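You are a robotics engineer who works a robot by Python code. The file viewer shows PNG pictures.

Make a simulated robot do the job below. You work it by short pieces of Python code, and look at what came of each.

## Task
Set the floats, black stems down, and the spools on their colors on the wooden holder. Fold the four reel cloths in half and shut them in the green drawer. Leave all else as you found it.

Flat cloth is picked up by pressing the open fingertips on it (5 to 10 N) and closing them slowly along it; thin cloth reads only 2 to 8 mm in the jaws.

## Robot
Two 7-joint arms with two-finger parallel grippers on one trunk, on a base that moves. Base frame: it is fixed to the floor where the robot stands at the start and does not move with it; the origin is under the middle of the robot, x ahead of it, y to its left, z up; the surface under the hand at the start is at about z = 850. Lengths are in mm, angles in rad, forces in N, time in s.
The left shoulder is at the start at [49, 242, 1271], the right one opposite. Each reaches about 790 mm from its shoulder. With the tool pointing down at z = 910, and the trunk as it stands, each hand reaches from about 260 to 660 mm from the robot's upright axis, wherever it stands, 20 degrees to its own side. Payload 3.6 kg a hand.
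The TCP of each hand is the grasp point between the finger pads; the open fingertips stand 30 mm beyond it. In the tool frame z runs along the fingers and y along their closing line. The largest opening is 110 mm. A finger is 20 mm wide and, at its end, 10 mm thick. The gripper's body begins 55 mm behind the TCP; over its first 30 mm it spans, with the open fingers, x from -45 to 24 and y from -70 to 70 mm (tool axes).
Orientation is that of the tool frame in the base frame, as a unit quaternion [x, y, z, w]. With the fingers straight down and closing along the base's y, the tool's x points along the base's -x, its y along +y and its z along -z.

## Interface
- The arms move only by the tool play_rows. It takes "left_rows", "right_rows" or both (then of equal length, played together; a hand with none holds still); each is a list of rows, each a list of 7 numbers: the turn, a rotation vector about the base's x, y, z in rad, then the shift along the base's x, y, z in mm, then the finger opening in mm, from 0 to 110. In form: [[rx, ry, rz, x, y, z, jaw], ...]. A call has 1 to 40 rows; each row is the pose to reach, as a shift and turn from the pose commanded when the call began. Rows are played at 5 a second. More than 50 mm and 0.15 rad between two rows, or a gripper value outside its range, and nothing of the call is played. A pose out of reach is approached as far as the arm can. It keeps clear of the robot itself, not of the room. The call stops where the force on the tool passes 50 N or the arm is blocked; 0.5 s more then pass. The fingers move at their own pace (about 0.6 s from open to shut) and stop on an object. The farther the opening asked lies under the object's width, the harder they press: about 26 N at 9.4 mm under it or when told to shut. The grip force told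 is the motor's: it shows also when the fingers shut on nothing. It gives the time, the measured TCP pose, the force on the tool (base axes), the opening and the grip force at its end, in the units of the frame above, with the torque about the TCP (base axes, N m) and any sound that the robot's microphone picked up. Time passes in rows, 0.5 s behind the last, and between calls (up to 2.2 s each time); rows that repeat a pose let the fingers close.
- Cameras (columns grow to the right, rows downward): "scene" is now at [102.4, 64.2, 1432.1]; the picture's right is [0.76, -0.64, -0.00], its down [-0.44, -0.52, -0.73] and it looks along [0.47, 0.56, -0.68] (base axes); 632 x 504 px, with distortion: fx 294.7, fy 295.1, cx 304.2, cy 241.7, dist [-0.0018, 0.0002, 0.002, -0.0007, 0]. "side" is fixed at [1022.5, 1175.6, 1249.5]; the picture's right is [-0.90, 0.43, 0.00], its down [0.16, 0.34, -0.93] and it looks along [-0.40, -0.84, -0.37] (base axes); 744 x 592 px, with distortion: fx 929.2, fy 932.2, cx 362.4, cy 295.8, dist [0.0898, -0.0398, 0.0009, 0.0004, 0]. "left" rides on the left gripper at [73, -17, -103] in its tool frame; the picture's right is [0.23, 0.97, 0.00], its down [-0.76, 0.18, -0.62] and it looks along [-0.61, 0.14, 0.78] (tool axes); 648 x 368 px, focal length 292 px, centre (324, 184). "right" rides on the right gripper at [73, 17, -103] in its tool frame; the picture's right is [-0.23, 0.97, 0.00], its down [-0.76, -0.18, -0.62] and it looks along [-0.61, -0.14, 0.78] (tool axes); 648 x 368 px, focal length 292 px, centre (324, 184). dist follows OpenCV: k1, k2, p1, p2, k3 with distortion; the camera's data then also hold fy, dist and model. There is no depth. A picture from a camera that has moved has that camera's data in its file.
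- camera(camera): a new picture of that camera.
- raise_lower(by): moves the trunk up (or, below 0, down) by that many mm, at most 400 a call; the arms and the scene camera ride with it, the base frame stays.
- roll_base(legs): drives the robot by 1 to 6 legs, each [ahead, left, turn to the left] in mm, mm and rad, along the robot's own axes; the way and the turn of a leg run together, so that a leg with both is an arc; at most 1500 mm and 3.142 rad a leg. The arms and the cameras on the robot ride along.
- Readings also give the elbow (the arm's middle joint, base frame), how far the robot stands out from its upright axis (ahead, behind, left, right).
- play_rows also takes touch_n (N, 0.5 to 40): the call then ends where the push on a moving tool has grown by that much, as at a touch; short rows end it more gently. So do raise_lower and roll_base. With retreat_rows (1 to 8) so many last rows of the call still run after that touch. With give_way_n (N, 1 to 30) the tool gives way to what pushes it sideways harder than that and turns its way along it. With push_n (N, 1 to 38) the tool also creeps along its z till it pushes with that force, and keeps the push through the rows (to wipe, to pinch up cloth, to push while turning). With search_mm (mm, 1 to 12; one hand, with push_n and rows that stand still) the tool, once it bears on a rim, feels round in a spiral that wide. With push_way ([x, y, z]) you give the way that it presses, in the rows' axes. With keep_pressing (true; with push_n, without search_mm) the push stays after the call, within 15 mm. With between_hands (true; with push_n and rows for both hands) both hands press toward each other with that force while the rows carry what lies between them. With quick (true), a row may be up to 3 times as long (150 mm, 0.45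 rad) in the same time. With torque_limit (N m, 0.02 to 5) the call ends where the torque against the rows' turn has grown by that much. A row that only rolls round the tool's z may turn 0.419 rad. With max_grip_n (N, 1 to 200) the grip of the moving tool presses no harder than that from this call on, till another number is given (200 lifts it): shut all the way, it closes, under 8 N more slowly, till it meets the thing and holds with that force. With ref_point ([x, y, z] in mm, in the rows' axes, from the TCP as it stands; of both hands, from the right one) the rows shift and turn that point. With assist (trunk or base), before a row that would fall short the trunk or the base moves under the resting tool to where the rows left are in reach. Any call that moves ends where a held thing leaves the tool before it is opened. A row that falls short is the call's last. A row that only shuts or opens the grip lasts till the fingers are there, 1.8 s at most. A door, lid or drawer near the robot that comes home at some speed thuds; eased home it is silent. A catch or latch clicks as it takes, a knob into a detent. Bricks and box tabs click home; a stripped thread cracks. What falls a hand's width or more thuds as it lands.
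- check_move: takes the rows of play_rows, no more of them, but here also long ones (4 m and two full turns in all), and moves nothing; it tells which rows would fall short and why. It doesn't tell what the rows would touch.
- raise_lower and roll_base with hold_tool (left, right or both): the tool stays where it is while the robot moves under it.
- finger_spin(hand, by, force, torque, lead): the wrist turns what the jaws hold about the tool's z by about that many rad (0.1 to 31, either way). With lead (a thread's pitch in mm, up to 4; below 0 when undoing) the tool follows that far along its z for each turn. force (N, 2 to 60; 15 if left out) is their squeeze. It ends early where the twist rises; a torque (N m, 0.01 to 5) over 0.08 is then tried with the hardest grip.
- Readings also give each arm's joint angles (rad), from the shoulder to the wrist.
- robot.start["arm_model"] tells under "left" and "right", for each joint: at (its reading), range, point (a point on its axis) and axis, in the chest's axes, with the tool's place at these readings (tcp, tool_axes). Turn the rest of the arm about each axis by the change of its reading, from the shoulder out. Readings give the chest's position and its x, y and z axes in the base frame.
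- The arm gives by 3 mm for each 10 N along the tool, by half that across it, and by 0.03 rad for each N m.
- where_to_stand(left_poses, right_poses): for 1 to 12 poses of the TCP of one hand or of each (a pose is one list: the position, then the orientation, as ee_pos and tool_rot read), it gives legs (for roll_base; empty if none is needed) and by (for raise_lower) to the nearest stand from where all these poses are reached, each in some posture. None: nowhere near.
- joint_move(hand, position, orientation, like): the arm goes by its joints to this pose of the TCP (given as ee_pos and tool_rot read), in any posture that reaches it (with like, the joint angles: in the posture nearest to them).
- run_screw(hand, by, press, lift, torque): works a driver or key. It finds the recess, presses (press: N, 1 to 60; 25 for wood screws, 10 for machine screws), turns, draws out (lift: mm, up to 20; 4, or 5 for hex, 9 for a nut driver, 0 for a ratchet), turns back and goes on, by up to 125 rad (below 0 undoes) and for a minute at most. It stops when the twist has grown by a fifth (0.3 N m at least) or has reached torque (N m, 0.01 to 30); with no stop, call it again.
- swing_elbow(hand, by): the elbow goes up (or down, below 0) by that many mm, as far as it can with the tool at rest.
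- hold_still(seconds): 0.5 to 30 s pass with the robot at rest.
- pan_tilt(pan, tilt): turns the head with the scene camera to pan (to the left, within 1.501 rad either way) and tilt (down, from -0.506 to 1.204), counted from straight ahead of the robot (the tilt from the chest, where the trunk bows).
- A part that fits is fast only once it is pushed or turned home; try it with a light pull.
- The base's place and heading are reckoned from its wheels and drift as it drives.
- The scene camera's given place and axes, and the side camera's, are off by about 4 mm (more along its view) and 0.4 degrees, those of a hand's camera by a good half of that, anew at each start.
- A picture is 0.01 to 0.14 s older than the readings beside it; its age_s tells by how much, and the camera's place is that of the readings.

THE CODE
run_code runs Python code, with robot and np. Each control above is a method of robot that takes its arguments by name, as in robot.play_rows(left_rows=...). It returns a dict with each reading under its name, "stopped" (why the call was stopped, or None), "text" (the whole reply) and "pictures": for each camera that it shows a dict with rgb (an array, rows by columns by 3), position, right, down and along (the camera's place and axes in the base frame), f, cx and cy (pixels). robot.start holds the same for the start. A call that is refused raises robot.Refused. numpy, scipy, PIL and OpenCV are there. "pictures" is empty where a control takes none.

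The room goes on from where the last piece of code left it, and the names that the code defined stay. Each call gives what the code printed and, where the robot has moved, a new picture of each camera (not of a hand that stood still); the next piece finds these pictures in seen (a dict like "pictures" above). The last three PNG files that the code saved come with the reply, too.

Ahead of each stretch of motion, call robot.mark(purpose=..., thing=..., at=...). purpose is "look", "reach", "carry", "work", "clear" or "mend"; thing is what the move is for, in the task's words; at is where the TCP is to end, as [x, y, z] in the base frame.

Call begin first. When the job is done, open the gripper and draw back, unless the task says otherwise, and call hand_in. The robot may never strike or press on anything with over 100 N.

Request:
begin()

```text
The code runs in /workdir/runs/start0.
time_s: 0.0
left_ee_pos: [340.2, 458.0, 964.7]
left_tool_rot: [-0.003, 1.0, -0.001, -0.001]
left_contact_force: [0.0, 0.0, 0.0]
left_torque: [0.0, 0.0, 0.0]
left_finger_gap: 110.0
left_grip_force: 0.1
left_joint angles: [0.862, -0.243, 1.15, 1.972, 1.194, 2.597, 0.668]
left_elbow: [276.2, 192.1, 1060.2]
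right_ee_pos: [407.9, 66.4, 909.0]
right_tool_rot: [0.003, 1.0, -0.002, 0.001]
right_contact_force: [0.0, 0.0, 0.0]
right_torque: [0.0, 0.0, 0.0]
right_finger_gap: 110.0
right_grip_force: 0.1
right_joint angles: [1.534, -0.082, -2.004, 1.365, -1.986, 1.34, -2.033]
right_elbow: [354.1, -190.0, 1222.0]
trunk travel left (down, up): [-386.0, 377.0]
robot x, y, heading: [0.7, -0.7, 0.003]
stands out: [460.0, 270.0, 530.0, 300.0]
chest position: [29.9, 0.1, 1272.6]
chest axes: [[0.9966, -0.0001, -0.0819], [0.0001, 1.0, -0.0001], [0.0819, 0.0001, 0.9966]]
head pan, tilt: [0.871, 0.754]
at 0 s; pictures: scene, right, left, side
```

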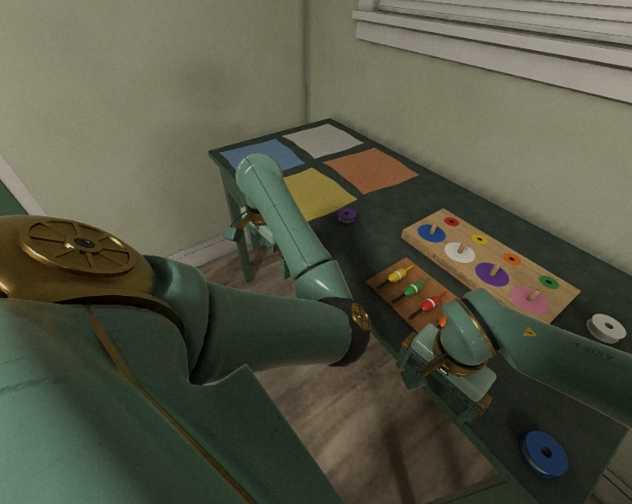

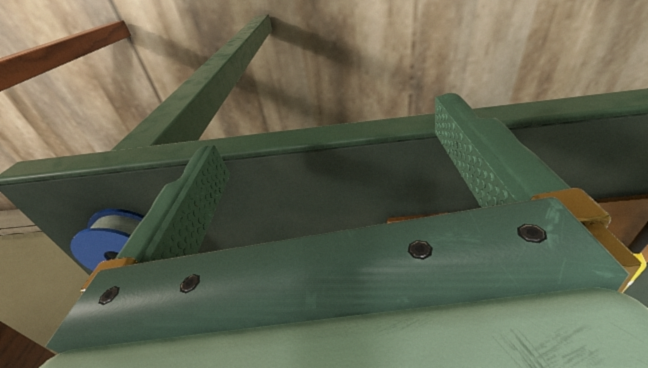

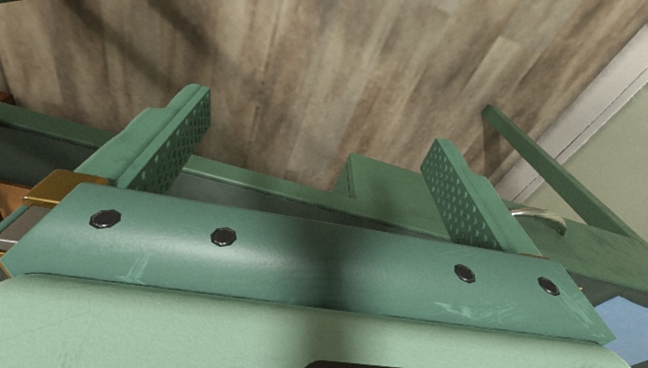

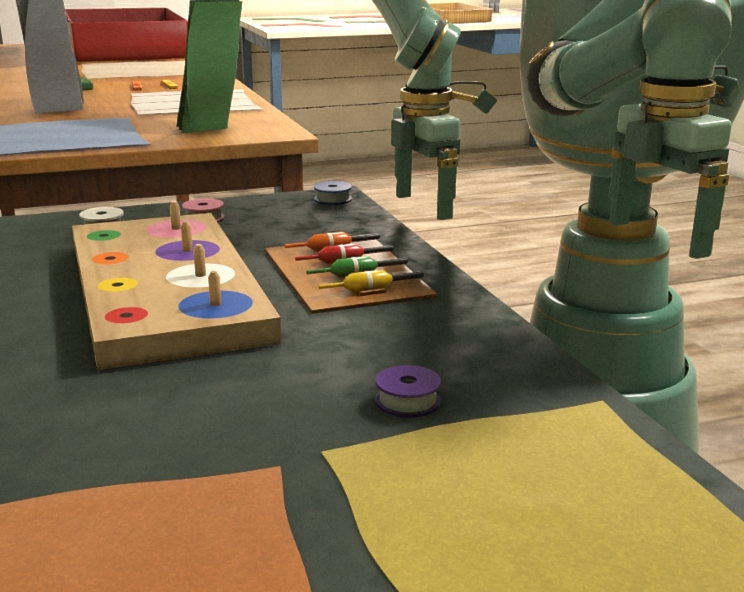

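```python
import numpy as np, cv2, os
from PIL import Image
print(robot.start.keys())
for k,p in robot.start['pictures'].items():
    print(k, {kk:(vv if kk!='rgb' else vv.shape) for kk,vv in p.items()})
print(robot.start['arm_model'])
print([m for m in dir(robot) if not m.startswith('_')])
P0=robot.start['pictures']
def crop(p,x0,y0,x1,y1,s,name,grid=True):
    im=Image.fromarray(np.asarray(p['rgb']).astype(np.uint8)).crop((x0,y0,x1,y1)).resize((int((x1-x0)*s),int((y1-y0)*s)),Image.BICUBIC)
    im.save(name); return name
crop(P0['scene'],180,100,632,504,2.5,'a.png')
crop(P0['side'],0,160,500,440,2.5,'b.png')
```

```text
dict_keys(['stopped', 'text', 'time_s', 'left_ee_pos', 'left_tool_rot', 'left_contact_force', 'left_torque', 'left_finger_gap', 'left_grip_force', 'left_joint angles', 'left_elbow', 'right_ee_pos', 'right_tool_rot', 'right_contact_force', 'right_torque', 'right_finger_gap', 'right_grip_force', 'right_joint angles', 'right_elbow', 'trunk travel left (down, up)', 'robot x, y, heading', 'stands out', 'chest position', 'chest axes', 'head pan, tilt', 'pictures', 'arm_model'])
scene {'position': array([ 102.4,   64.2, 1432.1]), 'right': array([ 7.649e-01, -6.442e-01, -3.000e-04]), 'down': array([-0.4413, -0.5237, -0.7286]), 'along': array([ 0.4692,  0.5575, -0.6849]), 'f': 294.7, 'cx': 304.2, 'cy': 241.7, 'fy': 295.1, 'dist': array([-0.0018,  0.0002,  0.002 , -0.0007,  0.    ]), 'model': 'radial', 'age_s': 0.104, 'rgb': (504, 632, 3)}
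right {'position': array([ 335.5,   85.2, 1012.1]), 'right': array([ 0.2322,  0.9726, -0.0029]), 'down': array([ 0.759 , -0.1793,  0.6258]), 'along': array([ 0.6082, -0.1475, -0.78  ]), 'f': 291.6, 'cx': 324.0, 'cy': 184.0, 'age_s': 0.097, 'rgb': (368, 648, 3)}
left {'position': array([ 267.2,  440.6, 1067.9]), 'right': array([-0.2318,  0.9728, -0.0013]), 'down': array([0.7615, 0.1823, 0.6219]), 'along': array([ 0.6053,  0.1432, -0.783 ]), 'f': 291.6, 'cx': 324.0, 'cy': 184.0, 'age_s': 0.105, 'rgb': (368, 648, 3)}
side {'position': array([1022.5, 1175.6, 1249.5]), 'right': array([-0.9035,  0.4285,  0.    ]), 'down': array([ 0.1591,  0.3354, -0.9286]), 'along': array([-0.3979, -0.839 , -0.3712]), 'f': 929.2, 'cx': 362.4, 'cy': 295.8, 'fy': 932.2, 'dist': array([ 0.0898, -0.0398,  0.0009,  0.0004,  0.    ]), 'model': 'radial', 'age_s': 0.102, 'rgb': (592, 744, 3)}
{'left': {'at': [0.86307, -0.2433, 1.15087, 1.97205, 1.19415, 2.59635, 0.66916], 'range': [[-1.15192, 2.96706], [-0.40143, 2.56563], [-2.56563, 2.56563], [0.03491, 2.51327], [-2.86234, 2.86234], [-2.86234, 2.86234], [-3.00197, 3.00197]], 'point': [[19.4, 173.5, 0.2], [19.4, 241.5, 0.3], [88.4, 219.0, -58.8], [262.1, 192.2, -191.6], [297.0, 279.7, -169.8], [318.5, 457.9, -91.4], [322.9, 457.8, -146.3]], 'axis': [[0.0, -1.0, -0.0001], [0.6498, -0.0001, 0.7601], [-0.7377, 0.2409, 0.6307], [0.5187, -0.3958, 0.7578], [-0.1097, -0.9099, -0.4001], [-0.5725, -0.6813, 0.4562], [-0.0806, 0.001, 0.9967]], 'slides': [False, False, False, False, False, False, False], 'tcp': [333.8, 457.7, -280.8], 'tool_axes': [[-0.9967, -0.005, -0.0806], [-0.0049, 1.0, -0.0014], [0.0806, -0.001, -0.9967]]}, 'right': {'at': [1.53362, -0.08203, -2.00451, 1.36397, -1.98636, 1.34076, -2.03331], 'range': [[-1.15192, 2.96706], [-0.40143, 2.56563],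 [-2.56563, 2.56563], [0.03491, 2.51327], [-2.86234, 2.86234], [-2.86234, 2.86234], [-3.00197, 3.00197]], 'point': [[19.4, -173.9, 0.2], [19.4, -241.9, 0.2], [112.6, -234.2, -3.2], [327.5, -190.0, -23.4], [367.2, -109.9, -60.2], [390.1, 66.7, -141.6], [394.7, 66.5, -196.4]], 'axis': [[0.0, -1.0, -0.0001], [-0.0367, 0.0001, -0.9993], [0.996, 0.0819, -0.0366], [-0.0011, 0.4187, 0.9081], [0.1168, 0.902, -0.4157], [-0.7281, 0.3885, -0.5648], [0.0844, -0.0032, -0.9964]], 'slides': [False, False, False, False, False, False, False], 'tcp': [406.1, 66.1, -331.0], 'tool_axes': [[-0.9964, 0.0047, -0.0844], [0.005, 1.0, -0.0028], [0.0844, -0.0032, -0.9964]]}}
['Refused', 'start']
at 0 s; pictures: a.png, b.png
```

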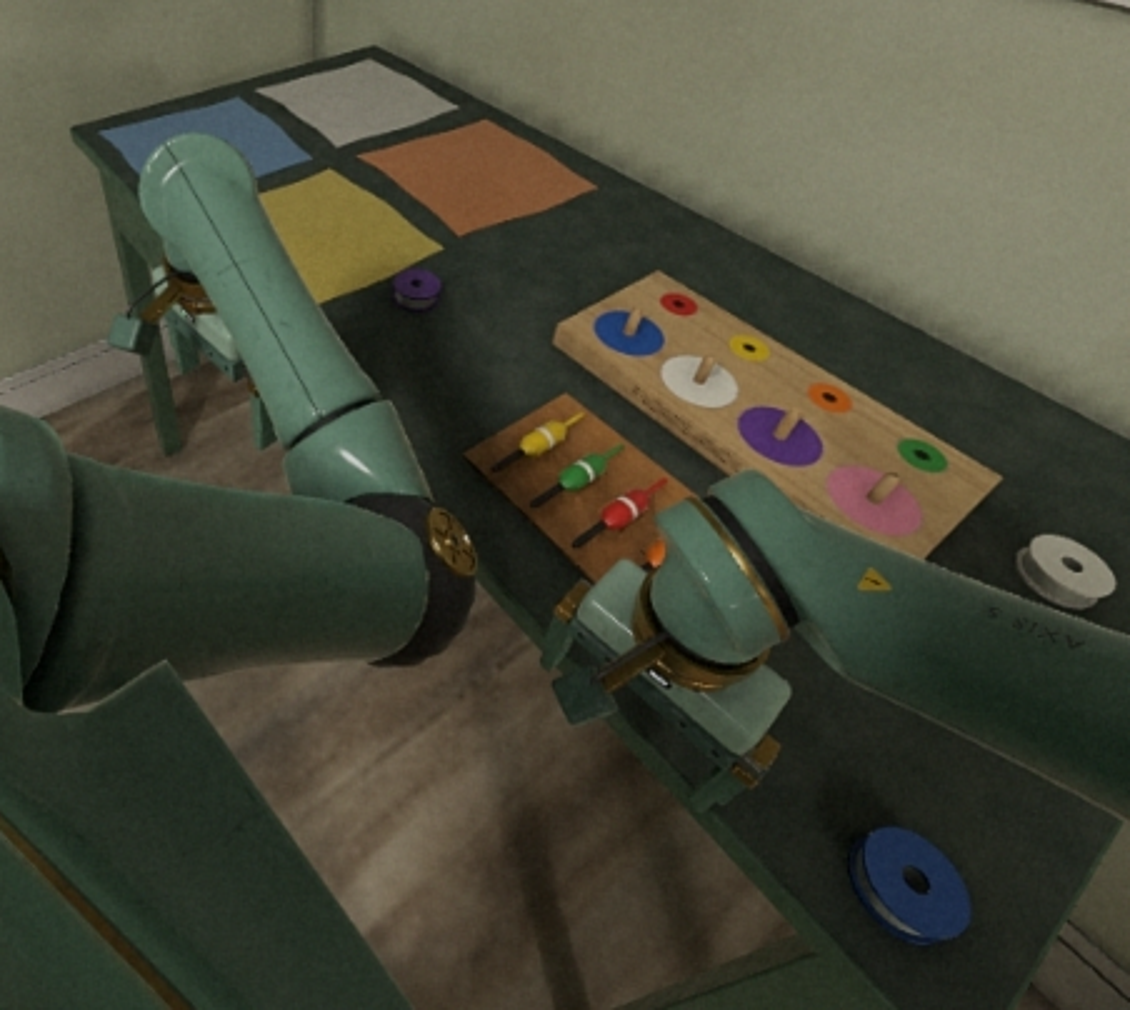

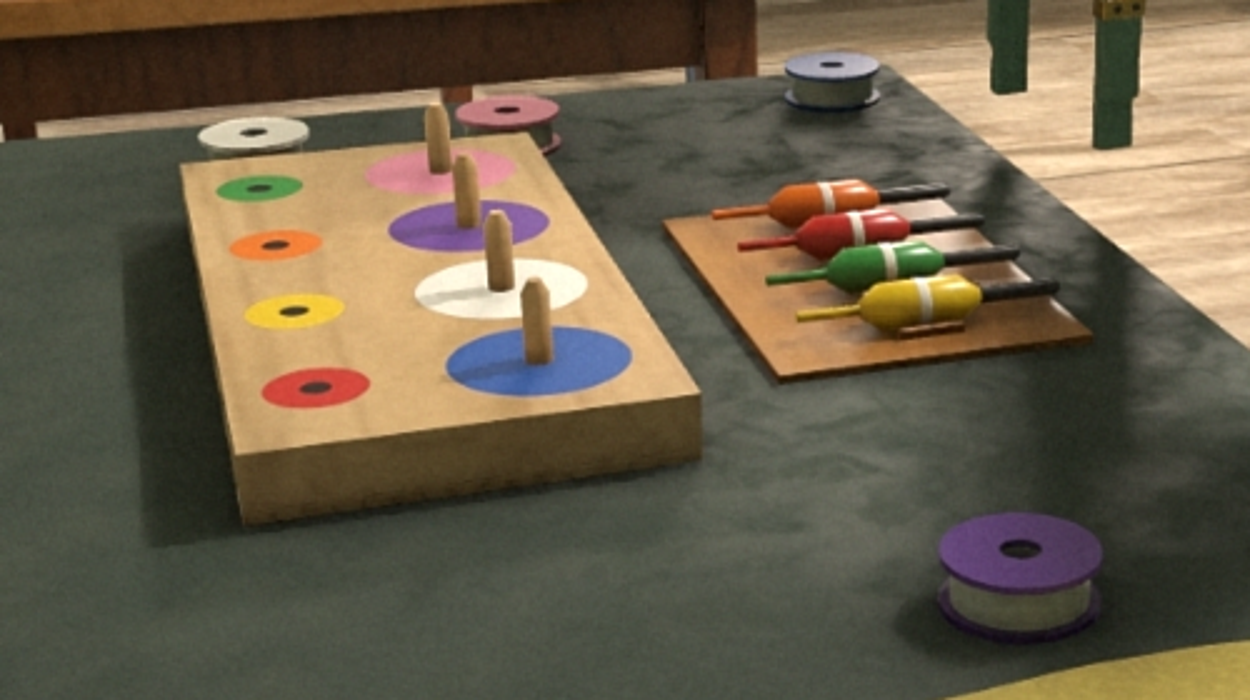

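```python
from scipy.spatial.transform import Rotation as Rot
from scipy.optimize import least_squares
np.set_printoptions(precision=1,suppress=True,linewidth=160)
def Kof(p):
    return np.array([[p['f'],0,p['cx']],[0,p.get('fy',p['f']),p['cy']],[0,0,1.]]), np.array(p.get('dist',np.zeros(5)),float)
def Rof(p): return np.array([p['right'],p['down'],p['along']],float)
def ray(p,u,v):
    K,d=Kof(p)
    x=cv2.undistortPoints(np.array([[[u,v]]],float),K,d)[0,0]
    r=Rof(p).T@np.array([x[0],x[1],1.]); return np.array(p['position'],float), r/np.linalg.norm(r)
def onz(p,u,v,z):
    o,r=ray(p,u,v); return o+r*(z-o[2])/r[2]
def onplane(p,u,v,ax,val):
    o,r=ray(p,u,v); return o+r*(val-o[ax])/r[ax]
def proj(p,X):
    X=np.atleast_2d(np.array(X,float)); K,d=Kof(p)
    c=(Rof(p)@(X-np.array(p['position'])).T).T
    uv,_=cv2.projectPoints(c,np.zeros(3),np.zeros(3),K,d); return uv[:,0,:].squeeze()
def tri(*obs):
    A=np.zeros((3,3));b=np.zeros(3);rs=[]
    for p,u,v in obs:
        o,r=ray(p,u,v);M=np.eye(3)-np.outer(r,r);A+=M;b+=M@o;rs.append((o,M))
    X=np.linalg.solve(A,b); return X,[round(float(np.linalg.norm(M@(X-o))),1) for o,M in rs]
sc,sd=P0['scene'],P0['side']
A=lambda x,y:(sc,180+(x+.5)/2.5-.5,100+(y+.5)/2.5-.5)
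B=lambda x,y:(sd,(x+.5)/2.5-.5,160+(y+.5)/2.5-.5)
pts={'red':((678,303),(316,387)),'yel':((749,347),(294,311)),'ora':((829,397),(275,244)),'grn':((922,454),(260,188)),
'sp_pur':((417,282),(1020,548)),'sp_blu':((916,879),(832,65)),'sp_wh':((1072,565),(253,132)),
'h_c1':((659,270),(236,455)),'h_c2':((557,326),(700,394)),'h_c3':((1002,478),(181,164)),
'pegtop_blue':((637,311),(535,278)),'pegtop_wh':((709,358),(498,210)),'pegtop_pur':((794,411),(464,154)),'pegtop_pink':((893,476),(436,103)),
'tray1':((567,394),(779,377)),'tray2':((466,455),(1091,336)),
'ytip':((583,414),(798,316)),'ystem':((493,469),(1058,287)),
'gtip':((623,446),(767,280)),'gstem':((531,505),(1019,253)),
'rtip':((666,481),(739,246)),'rstem':((574,545),(984,219))}
for k,(a,b) in pts.items(): print(k,*tri(A(*a),B(*b)))
print('ycloth',tri(A(443,248),(sd,322,452)), tri(A(461,236),(sd,280,467)))
```

```text
red [866.6 300.1 885.4] [1.7, 1.7]
yel [856.8 209.6 884.7] [1.5, 1.5]
ora [846.6 119.8 884.8] [1.9, 1.9]
grn [836.6  30.5 884.8] [1.3, 1.3]
sp_pur [669.9 531.6 876.8] [2.9, 2.9]
sp_blu [468.5 -95.9 875.3] [1.9, 1.9]
sp_wh [815.6 -98.  875.5] [2.3, 2.3]
h_c1 [907.4 349.8 884.9] [0.9, 0.9]
h_c2 [728.1 367.8 882.4] [3.1, 3.1]
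h_c3 [864.6 -28.3 883.8] [1.9, 1.9]
pegtop_blue [775.6 307.1 918.5] [3.3, 3.3]
pegtop_wh [765.3 218.3 918.9] [3.5, 3.5]
pegtop_pur [756.8 129.5 919.1] [2.6, 2.6]
pegtop_pink [746.3  39.2 919.1] [2.7, 2.7]
tray1 [670.4 306.9 857.1] [2.0, 2.0]
tray2 [522.6 321.4 856.8] [1.6, 1.6]
ytip [646.9 273.8 869.9] [2.2, 2.2]
ystem [521.1 287.8 868.8] [2.1, 2.1]
gtip [641.6 223.5 869.5] [2.2, 2.2]
gstem [515.6 238.5 868.8] [2.1, 2.1]
rtip [635.7 173.2 869.2] [2.3, 2.3]
rstem [509.3 187.9 869.8] [1.6, 1.6]
ycloth (array([772.6, 579.3, 855.9]), [2.8, 2.8]) (array([811.5, 583.4, 855.6]), [1.2, 1.2])
at 0 s; pictures: none, as the robot has not moved
```

```python
def topview(p,z,x0,x1,y0,y1,s=1.0):
    # picture: up = +x, left = +y
    xs=np.arange(x1,x0,-1/s); ys=np.arange(y1,y0,-1/s)
    Y,X=np.meshgrid(ys,xs); Pw=np.stack([X.ravel(),Y.ravel(),np.full(X.size,z)],1)
    K,d=Kof(p); c=(Rof(p)@(Pw-np.array(p['position'])).T).T
    bad=c[:,2]<10; c[bad,2]=10
    x=c[:,0]/c[:,2];y=c[:,1]/c[:,2];r2=x*x+y*y; bad|=r2>3
    f=1+d[0]*r2+d[1]*r2*r2+d[4]*r2**3
    xd=x*f+2*d[2]*x*y+d[3]*(r2+2*x*x); yd=y*f+d[2]*(r2+2*y*y)+2*d[3]*x*y
    u=K[0,0]*xd+K[0,2]; v=K[1,1]*yd+K[1,2]; u[bad]=-1
    return cv2.remap(np.asarray(p['rgb']).astype(np.uint8),u.reshape(X.shape).astype(np.float32),v.reshape(X.shape).astype(np.float32),cv2.INTER_CUBIC)
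def gridview(p,z,x0,x1,y0,y1,s,name,step=100):
    im=topview(p,z,x0,x1,y0,y1,s).copy()
    for x in range(int(np.ceil(x0/step))*step,int(x1)+1,step):
        r=int(round((x1-x)*s)); im[min(r,im.shape[0]-1),::4]=(255,255,0); cv2.putText(im,str(x),(2,r-2),0,.4,(255,255,255))
    for y in range(int(np.ceil(y0/step))*step,int(y1)+1,step):
        c=int(round((y1-y)*s)); im[::4,min(c,im.shape[1]-1)]=(255,255,0); cv2.putText(im,str(y),(c+2,12),0,.4,(255,255,255))
    Image.fromarray(im).save(name); return im
gridview(sc,852,300,1250,-300,1400,0.8,'a.png')
gridview(sd,852,300,1250,-300,1000,0.8,'b.png')
for n,a in dict(c1=(73,129),c2=(374,45),c3=(1120,822),e1=(470,566),e2=(840,950)).items(): print(n,onz(*A(*a),852))
```

```text
c1 [ 551.8 1230.3  852. ]
c2 [1208.7 1174.4  852. ]
c3 [ 625.7 -179.9  852. ]
e1 [432.4 239.  852. ]
e2 [405.4 -84.7 852. ]
at 0 s; pictures: a.png, b.png
```

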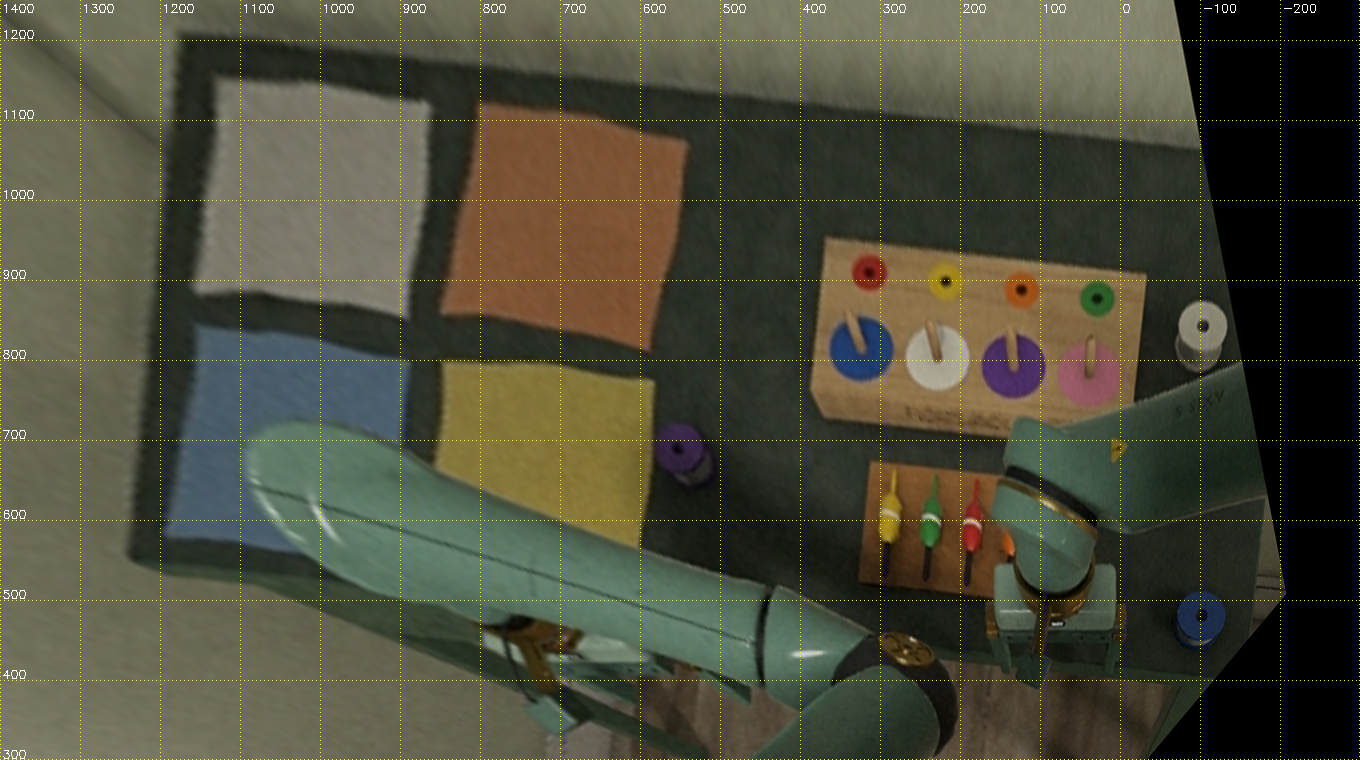

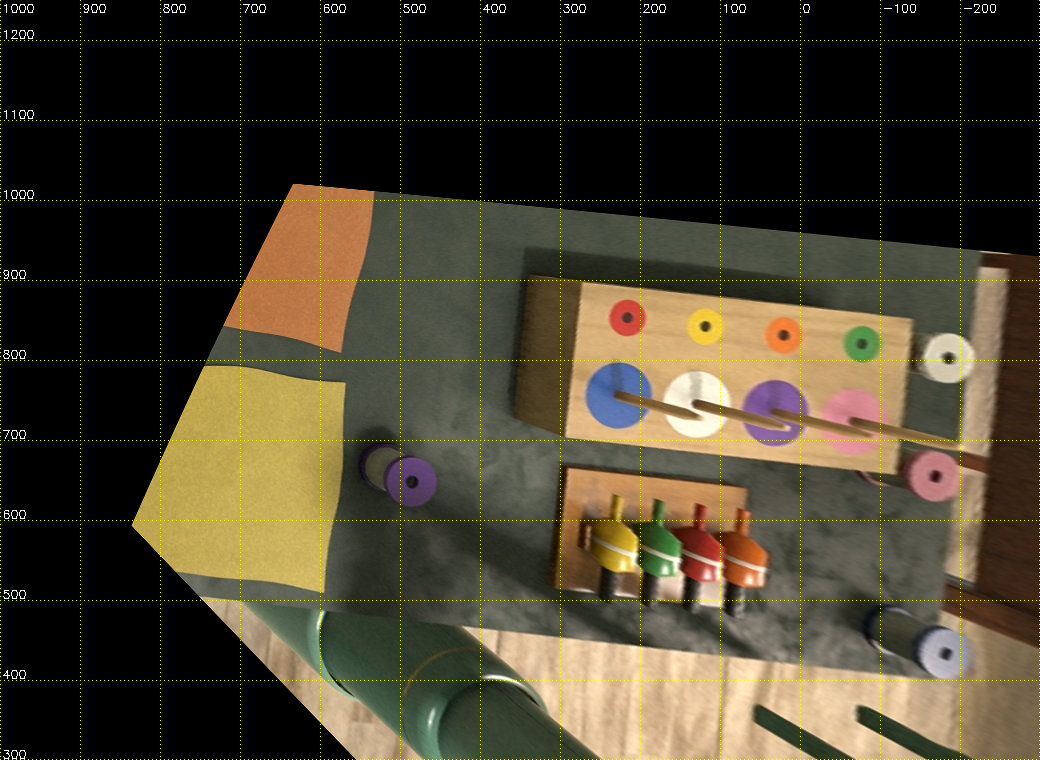

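```python
crop(P0['left'],320,60,648,368,3.5,'a.png')
crop(P0['side'],260,215,450,320,6,'b.png')
crop(P0['side'],480,0,744,520,2,'c.png')
# robot column outline
for (u,v) in [(535,305),(683,305),(560,240),(667,240),(590,190),(650,190),(696,375),(526,100)]:
    o,r=ray(sd,u,v); t=-(o[:2]@r[:2])/(r[:2]@r[:2]); X=o+r*t; print((u,v),X,round(np.linalg.norm(X[:2])))
```

```text
(535, 305) [ 94.2 -70.2 623.1] 117
(683, 305) [-87.7  89.7 650.7] 125
(560, 240) [ 66.2 -51.6 745. ] 84
(667, 240) [-62.6  60.9 760.1] 87
(590, 190) [ 32.8 -27.  834.8] 43
(650, 190) [-37.7  35.1 841.4] 52
(696, 375) [-109.9  117.6  528.3] 161
(526, 100) [128.1 -90.5 980.4] 157
at 0 s; pictures: a.png, b.png, c.png
```

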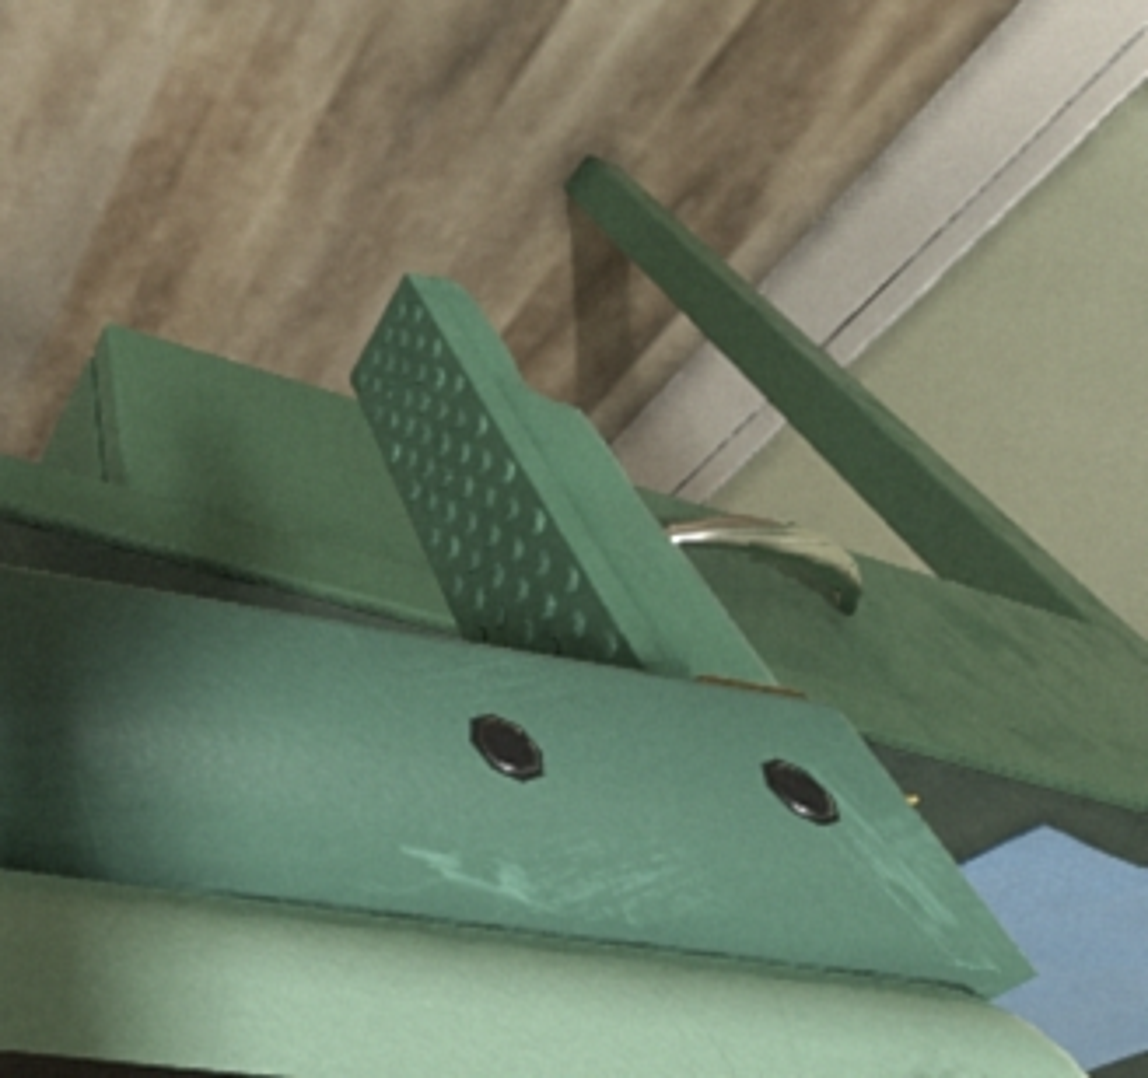

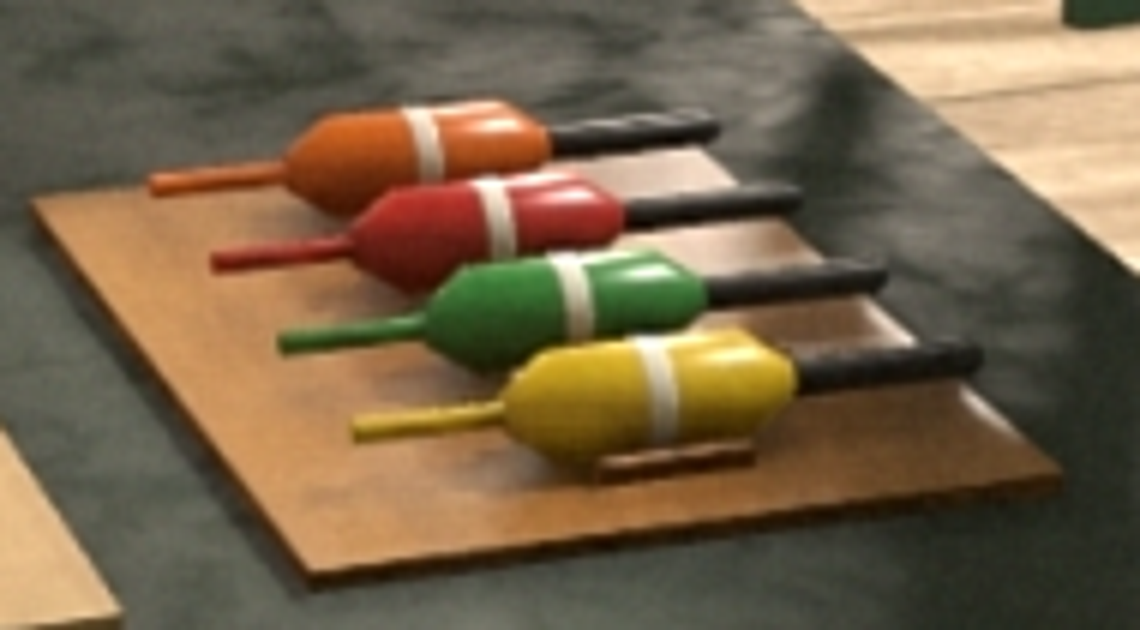

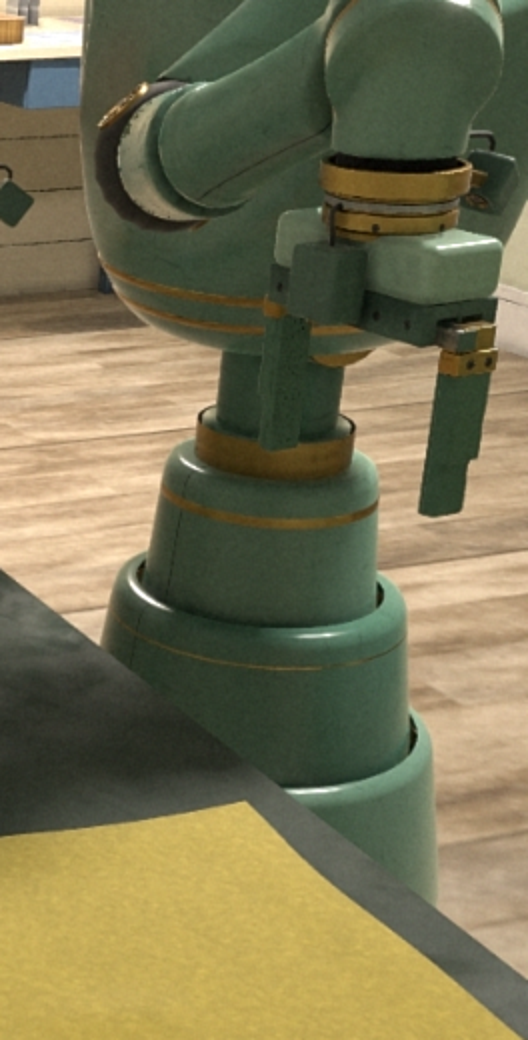

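```python
PHI=-0.110
eu=np.array([np.cos(PHI),np.sin(PHI),0]); ev=np.array([-np.sin(PHI),np.cos(PHI),0]); ez=np.array([0,0,1.])
def W(U,V,z): return U*eu+V*ev+z*ez
def Bc(X): X=np.array(X,float); return np.array([X@eu,X@ev,X[2]])
def onU(p,u,v,U):
    o,r=ray(p,u,v); return o+r*(U-o@eu)/(r@eu)
def onV(p,u,v,V):
    o,r=ray(p,u,v); return o+r*(V-o@ev)/(r@ev)
lf=P0['left']; C=lambda x,y:(lf,320+(x+.5)/3.5-.5,60+(y+.5)/3.5-.5)
for n,a in dict(edge1=(0,515),edge2=(440,625),edge3=(1140,810)).items(): print(n,Bc(onz(*C(*a),852)))
for n,a in dict(dr_corner=(108,327),dr_bot=(900,565),handle_end=(850,610),legfoot=(590,157)).items(): print(n,Bc(onU(*C(*a),412)),Bc(onU(*C(*a),425)))
print('leg foot',Bc(onz(*C(590,157),0)))
rt=P0['right']
print('right leg foot',Bc(onz(rt,268,16,0)), 'edge',Bc(onz(rt,0,183,852)),Bc(onz(rt,600,115,852)))
for k,(a,b) in pts.items(): print(k,Bc(tri(A(*a),B(*b))[0]))
D=lambda x,y:(sd,260+(x+.5)/6-.5,215+(y+.5)/6-.5)
Vy=Bc(tri(A(583,414),B(798,316))[0])[1]
for n,a in dict(tip=(352,428),b0=(503,415),b1=(560,410),band=(662,395),b2=(745,380),b3=(797,378),end=(983,357),top=(645,337),st1=(900,347),st2=(900,383)).items(): print(n,Bc(onV(*D(*a),Vy)))
print('pink spool',Bc(onz(*B(507,110),876)), 'spool dia',np.linalg.norm(onz(*B(940,552),876)-onz(*B(1102,552),876)),'hole',np.linalg.norm(onz(*B(999,549),876)-onz(*B(1041,549),876)),'peg',np.linalg.norm(onz(*B(524,355),885)-onz(*B(552,355),885)),'fhole',np.linalg.norm(onz(*B(299,388),885)-onz(*B(332,388),885)))
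```

```text
edge1 [407.9 530.6 852. ]
edge2 [405.5 677.3 852. ]
edge3 [405.5 988.9 852. ]
dr_corner [412.  576.  721.3] [425.  583.2 698.1]
dr_bot [412.  999.7 713.3] [ 425.  1035.2  689.6]
handle_end [412.  924.5 765.4] [425.  955.  745.2]
legfoot [ 412.  1132.9  116.3] [ 425.  1177.3   52.8]
leg foot [ 435.8 1214.2    0. ]
right leg foot [458.1 -70.    0. ] edge [ 422.8 -121.4  852. ] [419.6 273.2 852. ]
red [828.5 393.5 885.4]
yel [828.6 302.4 884.7]
ora [828.4 212.  884.8]
grn [828.2 122.1 884.8]
sp_pur [607.5 601.9 876.8]
sp_blu [476.2 -43.9 875.3]
sp_wh [821.5  -7.9 875.5]
h_c1 [863.5 447.3 884.9]
h_c2 [683.3 445.5 882.4]
h_c3 [862.5  66.8 883.8]
pegtop_blue [737.2 390.3 918.5]
pegtop_wh [736.7 301.  918.9]
pegtop_pur [738.  211.8 919.1]
pegtop_pink [737.5 120.8 919.1]
tray1 [632.7 378.7 857.1]
tray2 [484.1 376.8 856.8]
ytip [613.  343.1 869.9]
ystem [486.4 343.2 868.8]
gtip [613.2 292.5 869.5]
gstem [486.3 293.6 868.8]
rtip [612.9 241.9 869.2]
rstem [485.6 242.7 869.8]
tip [615.7 343.1 871.7]
b0 [585.9 343.1 870.6]
b1 [574.6 343.1 870.2]
band [554.  343.1 870.7]
b2 [537.1 343.1 871.6]
b3 [526.5 343.1 870.7]
end [487.8 343.1 870.3]
top [557.5 343.1 882.8]
st1 [505.2 343.1 874.5]
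st2 [505.1 343.1 867. ]
pink spool [682.7 -12.1 876. ] spool dia 57.09107971671758 hole 14.841857591376133 peg 11.58137007932418 fhole 13.076529679770358
at 0 s; pictures: none, as the robot has not moved
```

```python
from scipy.spatial.transform import Slerp
from scipy.interpolate import CubicSpline, PchipInterpolator
S=dict(robot.start)
RD=Rot.from_matrix(np.array([[-1,0,0],[0,1,0],[0,0,-1.]]))
def ori(tilt=0,yaw=0,roll=0):
    # tilt: fingers towards +u (deg); yaw about z (deg, from bench axes); roll: fingers towards +v
    return Rot.from_rotvec([0,0,PHI])*Rot.from_rotvec([np.radians(roll),0,0])*Rot.from_rotvec([0,-np.radians(tilt),0])*Rot.from_rotvec([0,0,np.radians(yaw)])*RD
def pose(h): return np.array(S[h+'_ee_pos'],float),Rot.from_quat(S[h+'_tool_rot'])
JAW={'left':110.,'right':110.}
def upd(r,show=True):
    for k,v in r.items():
        if k not in('pictures','text'): S[k]=v
    if show: status()
    return r
def status():
    print('t',S['time_s'],'stopped',S.get('stopped'))
    for h in('left','right'):
        p,R=pose(h); print(' ',h,'UVz',Bc(p),'F',np.array(S[h+'_contact_force']),'gap',S[h+'_finger_gap'],'grip',S[h+'_grip_force'],'elb',Bc(S[h+'_elbow']),'q',[round(x,2) for x in S[h+'_joint angles']])
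def relrow(h,p,R,j,p0=None,R0=None):
    if p0 is None: p0,R0=pose(h)
    return [float(x) for x in list((R*R0.inv()).as_rotvec())+list(np.array(p)-p0)+[j]]
AM=robot.start['arm_model']
def fk(h,q,cp=None,cR=None):
    m=AM[h]; T=np.eye(4); pts=[]
    if cp is None: cp=np.array(S['chest position']); cR=np.array(S['chest axes']).T
    for i in range(7):
        a=np.array(m['axis'][i]);a/=np.linalg.norm(a);p=np.array(m['point'][i])
        pts.append(T[:3,:3]@p+T[:3,3])
        Ri=Rot.from_rotvec(a*(q[i]-m['at'][i])).as_matrix(); Ti=np.eye(4);Ti[:3,:3]=Ri;Ti[:3,3]=p-Ri@p; T=T@Ti
    tcp=T[:3,:3]@np.array(m['tcp'])+T[:3,3]; Rt=T[:3,:3]@np.array(m['tool_axes']).T
    return cp+cR@tcp, Rot.from_matrix(cR@Rt), np.array([cp+cR@x for x in pts])
for h in('left','right'):
    p,R,pp=fk(h,S[h+'_joint angles']); print(h,p,R.as_quat().round(3).tolist());print(pp)
def stand_tf(U,V,head=PHI):
    # maps world poses, as seen from a stand (U,V,head), to the present stand
    x,y,th=S['robot x, y, heading']; Rz=Rot.from_rotvec([0,0,th-head]); o=W(U,V,0)
    return lambda p,R:(Rz.apply(p-o)+np.array([x,y,0]),Rz*R)
def chk(h,poses,tf=None):
    rows=[relrow(h,*(tf(p,R) if tf else (p,R)),60) for p,R in poses]
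    return robot.check_move(**{h+'_rows':rows})['text']
tf=stand_tf(200,230)
for h in('left','right'):
  for (vf,vh) in [(343,302),(293,122),(242,393),(192,212)]:
    print(h,vf,vh,chk(h,[(W(600,vf,950),ori(-45)),(W(571,vf,888),ori(-45)),(W(650,vf,1000),ori(0)),(W(811,vh,990),ori(45)),(W(811,vh,939),ori(45))],tf))
```

```text
left [339.5 457.8 965.3] [-0.002, 1.0, -0.0, -0.001]
[[  49.3  173.6 1271.2]
 [  49.3  241.6 1271.3]
 [ 113.1  219.1 1206.7]
 [ 275.2  192.3 1059.9]
 [ 311.9  279.8 1078.8]
 [ 339.9  457.9 1155.3]
 [ 339.7  457.9 1100.2]]
right [407.3  66.5 909.7] [0.002, 1.0, -0.001, 0.001]
[[  49.2 -173.8 1271.2]
 [  49.2 -241.8 1271.2]
 [ 141.8 -234.1 1260.2]
 [ 354.4 -189.9 1222.6]
 [ 390.9 -109.8 1182.7]
 [ 406.9   66.9 1099.8]
 [ 407.    66.7 1044.8]]
left 343 302 left hand would fall short: row 1, 2, 3, 4, 5 (row 1: joint 2, 3 at its end (1 is at the shoulder); short by 181.0 mm and 0.401 rad; the last pose is in reach with the trunk moved by -150.0 mm; with assist the robot looks for a place from which the rows are in reach)
left 293 122 left hand would fall short: row 1, 2, 3, 4, 5 (row 1: joint 2, 3 at its end (1 is at the shoulder); short by 237.0 mm and 0.454 rad; the last pose is in reach with the trunk moved by -250.0 mm; with assist the robot looks for a place from which the rows are in reach)
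left 242 393 left hand would fall short: row 1, 2, 3, 4, 5 (row 1: joint 2, 3 at its end (1 is at the shoulder); short by 292.0 mm and 0.506 rad; another posture of the arm reaches the last pose; with assist the robot looks for a place from which the rows are in reach)
left 192 212 left hand would fall short: row 1, 2, 3, 4, 5 (row 1: joint 2, 3 at its end (1 is at the shoulder); short by 344.0 mm and 0.541 rad; the last pose is in reach with the trunk moved by -100.0 mm; with assist the robot looks for a place from which the rows are in reach)
right 343 302 right hand would fall short: row 1, 2, 3 (row 1: joint 2, 7 at its end (1 is at the shoulder); short by 15.0 mm and 0.192 rad; another posture of the arm reaches the last pose; with assist the robot looks for a place from which the rows are in reach)
right 293 122 right hand would fall short: row 1, 2 (row 1: joint 7 at its end (1 is at the shoulder); short by 4.0 mm and 0.087 rad; another posture of the arm reaches the last pose; with assist the robot looks for a place from which the rows are in reach)
right 242 393 right hand would fall short: row 4, 5 (row 4: joint 2, 5 at its end (1 is at the shoulder); short by 25.0 mm and 0.087 rad; the last pose is in reach with the trunk moved by -150.0 mm; with assist the robot looks for a place from which the rows are in reach)
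right 192 212 every row is in reach
at 0 s; pictures: scene, side
```

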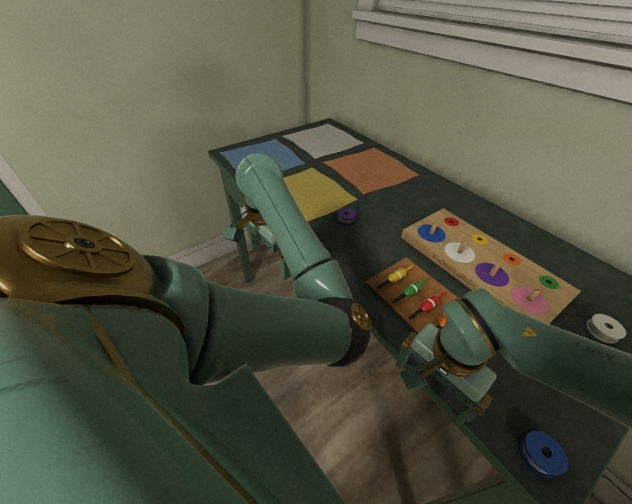

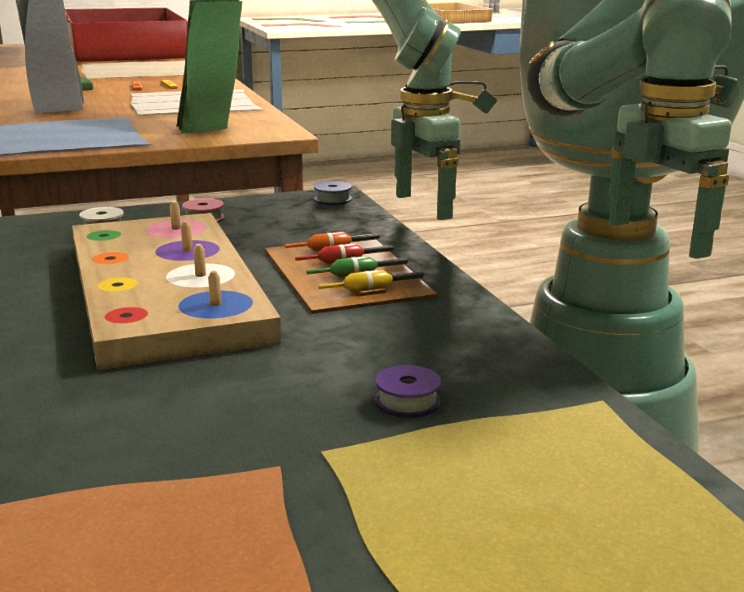

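```python
LO=np.array([r[0] for r in AM['left']['range']]);HI=np.array([r[1] for r in AM['left']['range']])
_M={h:(np.array(AM[h]['axis'])/np.linalg.norm(AM[h]['axis'],axis=1)[:,None],np.array(AM[h]['point']),np.array(AM[h]['at']),np.array(AM[h]['tcp']),Rot.from_matrix(np.array(AM[h]['tool_axes']).T).as_matrix()) for h in AM if h in('left','right')}
def rod(a,t):
    K=np.array([[0,-a[2],a[1]],[a[2],0,-a[0]],[-a[1],a[0],0]]); return np.eye(3)+np.sin(t)*K+(1-np.cos(t))*K@K
def fkc(h,q):
    ax,pt,at,tcp,Rt=_M[h];R=np.eye(3);t=np.zeros(3);A_=[];P_=[]
    for i in range(7):
        A_.append(R@ax[i]);P_.append(R@pt[i]+t);Ri=rod(ax[i],q[i]-at[i]);t=t+R@(pt[i]-Ri@pt[i]);R=R@Ri
    p=R@tcp+t;A_=np.array(A_);P_=np.array(P_)
    J=np.vstack([np.cross(A_,p-P_).T/300,A_.T]); return p,R@Rt,J,P_
def ikc(h,p,R,q0,it=60,null=0.15):
    q=np.array(q0,float)
    for k in range(it):
        pc,Rc,J,_=fkc(h,q); e=np.r_[(p-pc)/300,Rot.from_matrix(R@Rc.T).as_rotvec()]
        n=np.linalg.norm(e); 
        if n>.4:e*=.4/n
        Ji=J.T@np.linalg.inv(J@J.T+1e-3*np.eye(6))
        g=np.clip(0.05/(q-LO+.05)**2-0.05/(HI-q+.05)**2,-1,1)
        q=np.clip(q+Ji@e+((np.eye(7)-Ji@J)@g*null*3 if k<it-8 else 0),LO,HI)
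    pc,Rc,J,P_=fkc(h,q); err=np.linalg.norm(p-pc)+300*np.linalg.norm(Rot.from_matrix(R@Rc.T).as_rotvec())
    return q,err,np.minimum(q-LO,HI-q).min(),P_
def chest_at(U,V,head=PHI,cx=29.2,cz=1272.6,pitch=0.082):
    Rz=Rot.from_rotvec([0,0,head]); return W(U,V,0)+Rz.apply([cx,0,cz]),(Rz*Rot.from_rotvec([0,pitch,0])).as_matrix()
def ikw(h,p,R,q0,ch,**k):
    cp,cR=ch; q,e,m,P_=ikc(h,cR.T@(p-cp),cR.T@R.as_matrix(),q0,**k); return q,e,m,(cR@P_.T).T+cp
rng=np.random.default_rng(0)
def allik(h,p,R,ch,n=30):
    out=[]
    for i in range(n):
        q,e,m,P_=ikw(h,p,R,rng.uniform(LO,HI),ch,it=120)
        if e<2 and not any(np.abs(q-o[0]).max()<.35 for o in out): out.append((q,m,P_))
    return sorted(out,key=lambda o:-o[1])
np.set_printoptions(precision=2)
ch=chest_at(180,300)
for h in('right','left'):
  for nm,(p,R) in dict(pick=(W(571,270,888),ori(-45)),place=(W(811,270,939),ori(45)),peg=(W(737,270,915),ori(0))).items():
    print(h,nm)
    for q,m,P_ in allik(h,p,R,ch,20)[:4]: print('   ',q,round(m,2),Bc(P_[3]).round())
```

```text
right pick
    [ 1.1  -0.01 -1.39  0.77  2.5  -2.37  1.7 ] 0.36 [ 497.   91. 1112.]
right place
    [ 1.03  0.11 -1.2   1.16  0.58 -1.33  1.48] 0.51 [ 489.   51. 1096.]
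    [ 1.59  0.03 -2.22  1.16 -2.62  0.96 -1.63] 0.25 [ 539.   73. 1235.]
right peg
    [ 1.22 -0.01 -1.29  0.8   1.62 -1.77  1.32] 0.39 [ 515.   89. 1149.]
    [ 1.47 -0.02 -1.91  0.8  -1.88  1.43 -2.72] 0.28 [ 533.   91. 1205.]
    [ 0.93 -0.35 -0.15  0.8   2.31  2.09  2.78] 0.05 [ 466.  169. 1099.]
left pick
    [ 1.16 -0.35 -1.51  0.25 -2.31  2.31  2.92] 0.05 [ 480.  408. 1139.]
    [ 1.28 -0.4  -2.48  0.25 -2.86 -2.14  1.29] 0.0 [ 482.  405. 1147.]
left place
    [ 1.11 -0.07 -1.32  0.95  0.61 -1.28  1.56] 0.34 [ 498.  493. 1118.]
    [ 1.52 -0.13 -2.15  0.95 -2.56  1.   -1.75] 0.27 [ 529.  476. 1214.]
    [ 0.87 -0.2  -0.79  0.95  2.63  1.3  -2.64] 0.2 [ 458.  459. 1074.]
left peg
    [ 1.29 -0.29 -1.35  0.39  1.63 -1.64  1.17] 0.11 [ 503.  426. 1174.]
    [ 1.4  -0.29 -1.87  0.39 -1.9   1.5  -2.88] 0.11 [ 508.  425. 1190.]
at 0 s; pictures: none, as the robot has not moved
```

```python
def follow(h,poses,q,ch,n=5):
    ms=[];q=np.array(q);prev=None;qs=[]
    for p,R in poses:
        if prev is None: q,e,m,P_=ikw(h,p,R,q,ch,it=60)
        else:
            sl=Slerp([0,1],Rot.concatenate([prev[1],R]))
            for t in np.linspace(0,1,n+1)[1:]: q,e,m,P_=ikw(h,prev[0]+(p-prev[0])*t,sl(t),q,ch,it=18)
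        prev=(p,R); ms.append(round(m,2) if e<3 else -round(e)); qs.append(q)
    return ms,qs
FL={'yellow':(343,302.5),'green':(293,122),'red':(242,393),'orange':(192,212)}
qR=np.array(S['right_joint angles']); qB=np.array([1.1,-0.01,-1.39,0.77,2.5,-2.37,1.7]); qA=np.array([1.5,0,-2,1.2,-1.9,1.4,-2.4])
for (U,V,cz) in [(200,300,1272),(240,300,1272),(200,330,1200),(200,380,1200)]:
  ch=chest_at(U,V,cz=cz); print('stand',U,V,cz)
  for nm,q0,t in[('A',qA,-35),('B',qB,-42)]:
    out=[]
    for k,(vf,vh) in FL.items():
        out.append(follow('right',[(W(571,vf,888),ori(t)),(W(680,(vf+vh)/2,1000),ori(t+45)),(W(811,vh,990),ori(t+90)),(W(811,vh,939),ori(t+90))],q0,ch,3)[0])
    sp=[follow('right',[(W(u,v,890),ori(0)),(W(737,vp,960),ori(0))],q0,ch,3)[0] for u,v,vp in[(476,-44,391),(821,-8,301),(683,-12,121)]]
    print('  ',nm,[[float(x) for x in o] for o in out],[[float(x) for x in o] for o in sp])
```

```text
stand 200 300 1272
   A [[0.26, 0.49, 0.06, -3.0], [0.3, 0.66, -94.0, -128.0], [0.3, 0.5, 0.1, 0.05], [0.26, 0.66, -31.0, -50.0]] [[0.27, -49.0], [-158.0, 0.39], [0.25, 0.31]]
   B [[0.22, 0.49, 0.52, 0.48], [0.41, 0.84, 0.88, 0.94], [0.4, 0.51, 0.22, 0.16], [0.38, 0.85, 0.78, 0.72]] [[0.27, -49.0], [-6.0, -547.0], [1.02, 0.89]]
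stand 240 300 1272
   A [[0.38, 0.52, 0.0, -13.0], [0.47, 0.61, -133.0, -140.0], [0.45, 0.53, 0.1, 0.06], [0.41, 0.61, -53.0, -66.0]] [[0.16, 0.17], [-45.0, 0.48], [0.35, 0.44]]
   B [[0.34, 0.54, 0.58, 0.53], [0.45, 0.71, 0.7, 0.8], [0.43, 0.56, 0.28, 0.25], [0.42, 0.7, 0.81, 0.78]] [[0.16, 0.18], [0.83, 0.49], [0.83, 0.92]]
stand 200 330 1200
   A [[0.38, 0.6, 0.16, 0.04], [0.37, 0.68, -38.0, -89.0], [0.33, 0.62, 0.24, 0.19], [0.27, 0.67, -5.0, -39.0]] [[0.17, 0.21], [-136.0, 0.39], [0.14, 0.23]]
   B [[0.24, 0.6, 0.64, 0.61], [0.21, 0.77, 0.77, 0.83], [0.19, 0.62, 0.36, 0.33], [0.18, 0.77, 0.84, 0.85]] [[0.17, 0.22], [0.53, 0.52], [0.92, 0.84]]
stand 200 380 1200
   A [[0.37, 0.72, 0.05, -15.0], [0.33, 0.59, -36.0, -93.0], [0.27, 0.72, 0.21, 0.13], [0.19, 0.58, -27.0, -71.0]] [[0.2, 0.36], [-200.0, 0.38], [-5.0, 0.13]]
   B [[0.21, 0.75, 0.78, 0.75], [0.19, 0.75, 0.76, 0.82], [0.18, 0.77, 0.52, 0.49], [0.18, 0.75, 0.79, 0.85]] [[0.27, 0.4], [0.22, 0.66], [0.99, 0.82]]
at 0 s; pictures: none, as the robot has not moved
```

```python
ST=(236,300); tf=stand_tf(*ST); ch=chest_at(*ST)
ch0=(np.array(S['chest position']),np.array(S['chest axes']).T)
pR,RR=tf(W(620,343,985),ori(-42)); pL,RL=tf(W(570,620,1010),ori(0))
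qRt,e,m,_=ikw('right',pR,RR,qB,ch0,it=150); print(pR,qRt,e,m)
for q,m,P_ in allik('left',pL,RL,ch0,25): print(q,m,P_[3])
qLt,e,m,_=ikw('left',pL,RL,[1.1,0,-1.3,1.3,1.6,-1.8,1.2],ch0,it=150); print(pL,qLt,e,m)
for h,qt in(('right',qRt),('left',qLt)):
    q0=np.array(S[h+'_joint angles'])
    for t in np.linspace(0,1,9):
        p,R,pp=fk(h,q0+(qt-q0)*t); print(h,round(t,2),p.round(),R.as_matrix()[:,2])
print(follow('left',[(W(607,602,900),ori(0)),(W(700,400,1000),ori(0)),(W(737,211,960),ori(0)),(W(737,211,920),ori(0))],qLt,ch)[0])
```

```text
[384.57  43.45 985.  ] [ 1.26 -0.1  -1.39  0.93  2.68 -2.42  2.01] 4.751638271313097e-13 0.17846783421489
[ 1.06  1.31 -1.19  2.28  1.92 -1.84  1.53] 0.23090581315311232 [ 142.52  536.54 1221.64]
[ 1.61  1.33 -1.8   2.28 -2.25  1.65 -2.66] 0.2304184244057379 [ 151.96  537.37 1260.37]
[-0.72  2.1   0.36  2.28  1.83 -1.11  1.33] 0.2303889953379108 [ 187.87  505.34 1368.2 ]
[-0.69  2.14  0.31  2.28 -1.88  1.06 -2.39] 0.2298322454278634 [ 192.18  498.97 1378.51]
[ 333.74  320.3  1010.  ] [ 1.01  1.31 -1.13  2.28  1.92 -1.86  1.54] 2.402083049945309e-13 0.23089948862257348
right 0.0 [407.  66. 910.] [ 0. -0. -1.]
right 0.12 [373. 168. 950.] [-0.24  0.5  -0.83]
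right 0.25 [ 408.  243. 1027.] [-0.12  0.88 -0.47]
right 0.38 [ 498.  253. 1078.] [ 0.29  0.93 -0.24]
right 0.5 [ 579.  205. 1062.] [ 0.64  0.68 -0.35]
right 0.62 [ 590.  138. 1000.] [ 0.63  0.35 -0.69]
right 0.75 [530.  88. 949.] [ 0.24  0.13 -0.96]
right 0.88 [444.  61. 948.] [-0.29  0.03 -0.96]
right 1.0 [385.  43. 985.] [-0.67 -0.   -0.74]
left 0.0 [340. 458. 965.] [-0. -0. -1.]
left 0.12 [ 320.  582. 1110.] [-0.15  0.64 -0.75]
left 0.25 [ 314.  619. 1316.] [-0.19  0.98 -0.07]
left 0.38 [ 332.  526. 1503.] [-0.11  0.73  0.67]
left 0.5 [ 377.  344. 1574.] [0.1  0.03 0.99]
left 0.62 [ 430.  177. 1491.] [ 0.35 -0.65  0.67]
left 0.75 [ 454.  115. 1305.] [ 0.46 -0.89 -0.07]
left 0.88 [ 420.  181. 1117.] [ 0.32 -0.58 -0.75]
left 1.0 [ 334.  320. 1010.] [ 0.  0. -1.]
[np.float64(0.52), np.float64(0.84), np.float64(0.18), np.float64(0.14)]
at 0 s; pictures: none, as the robot has not moved
```

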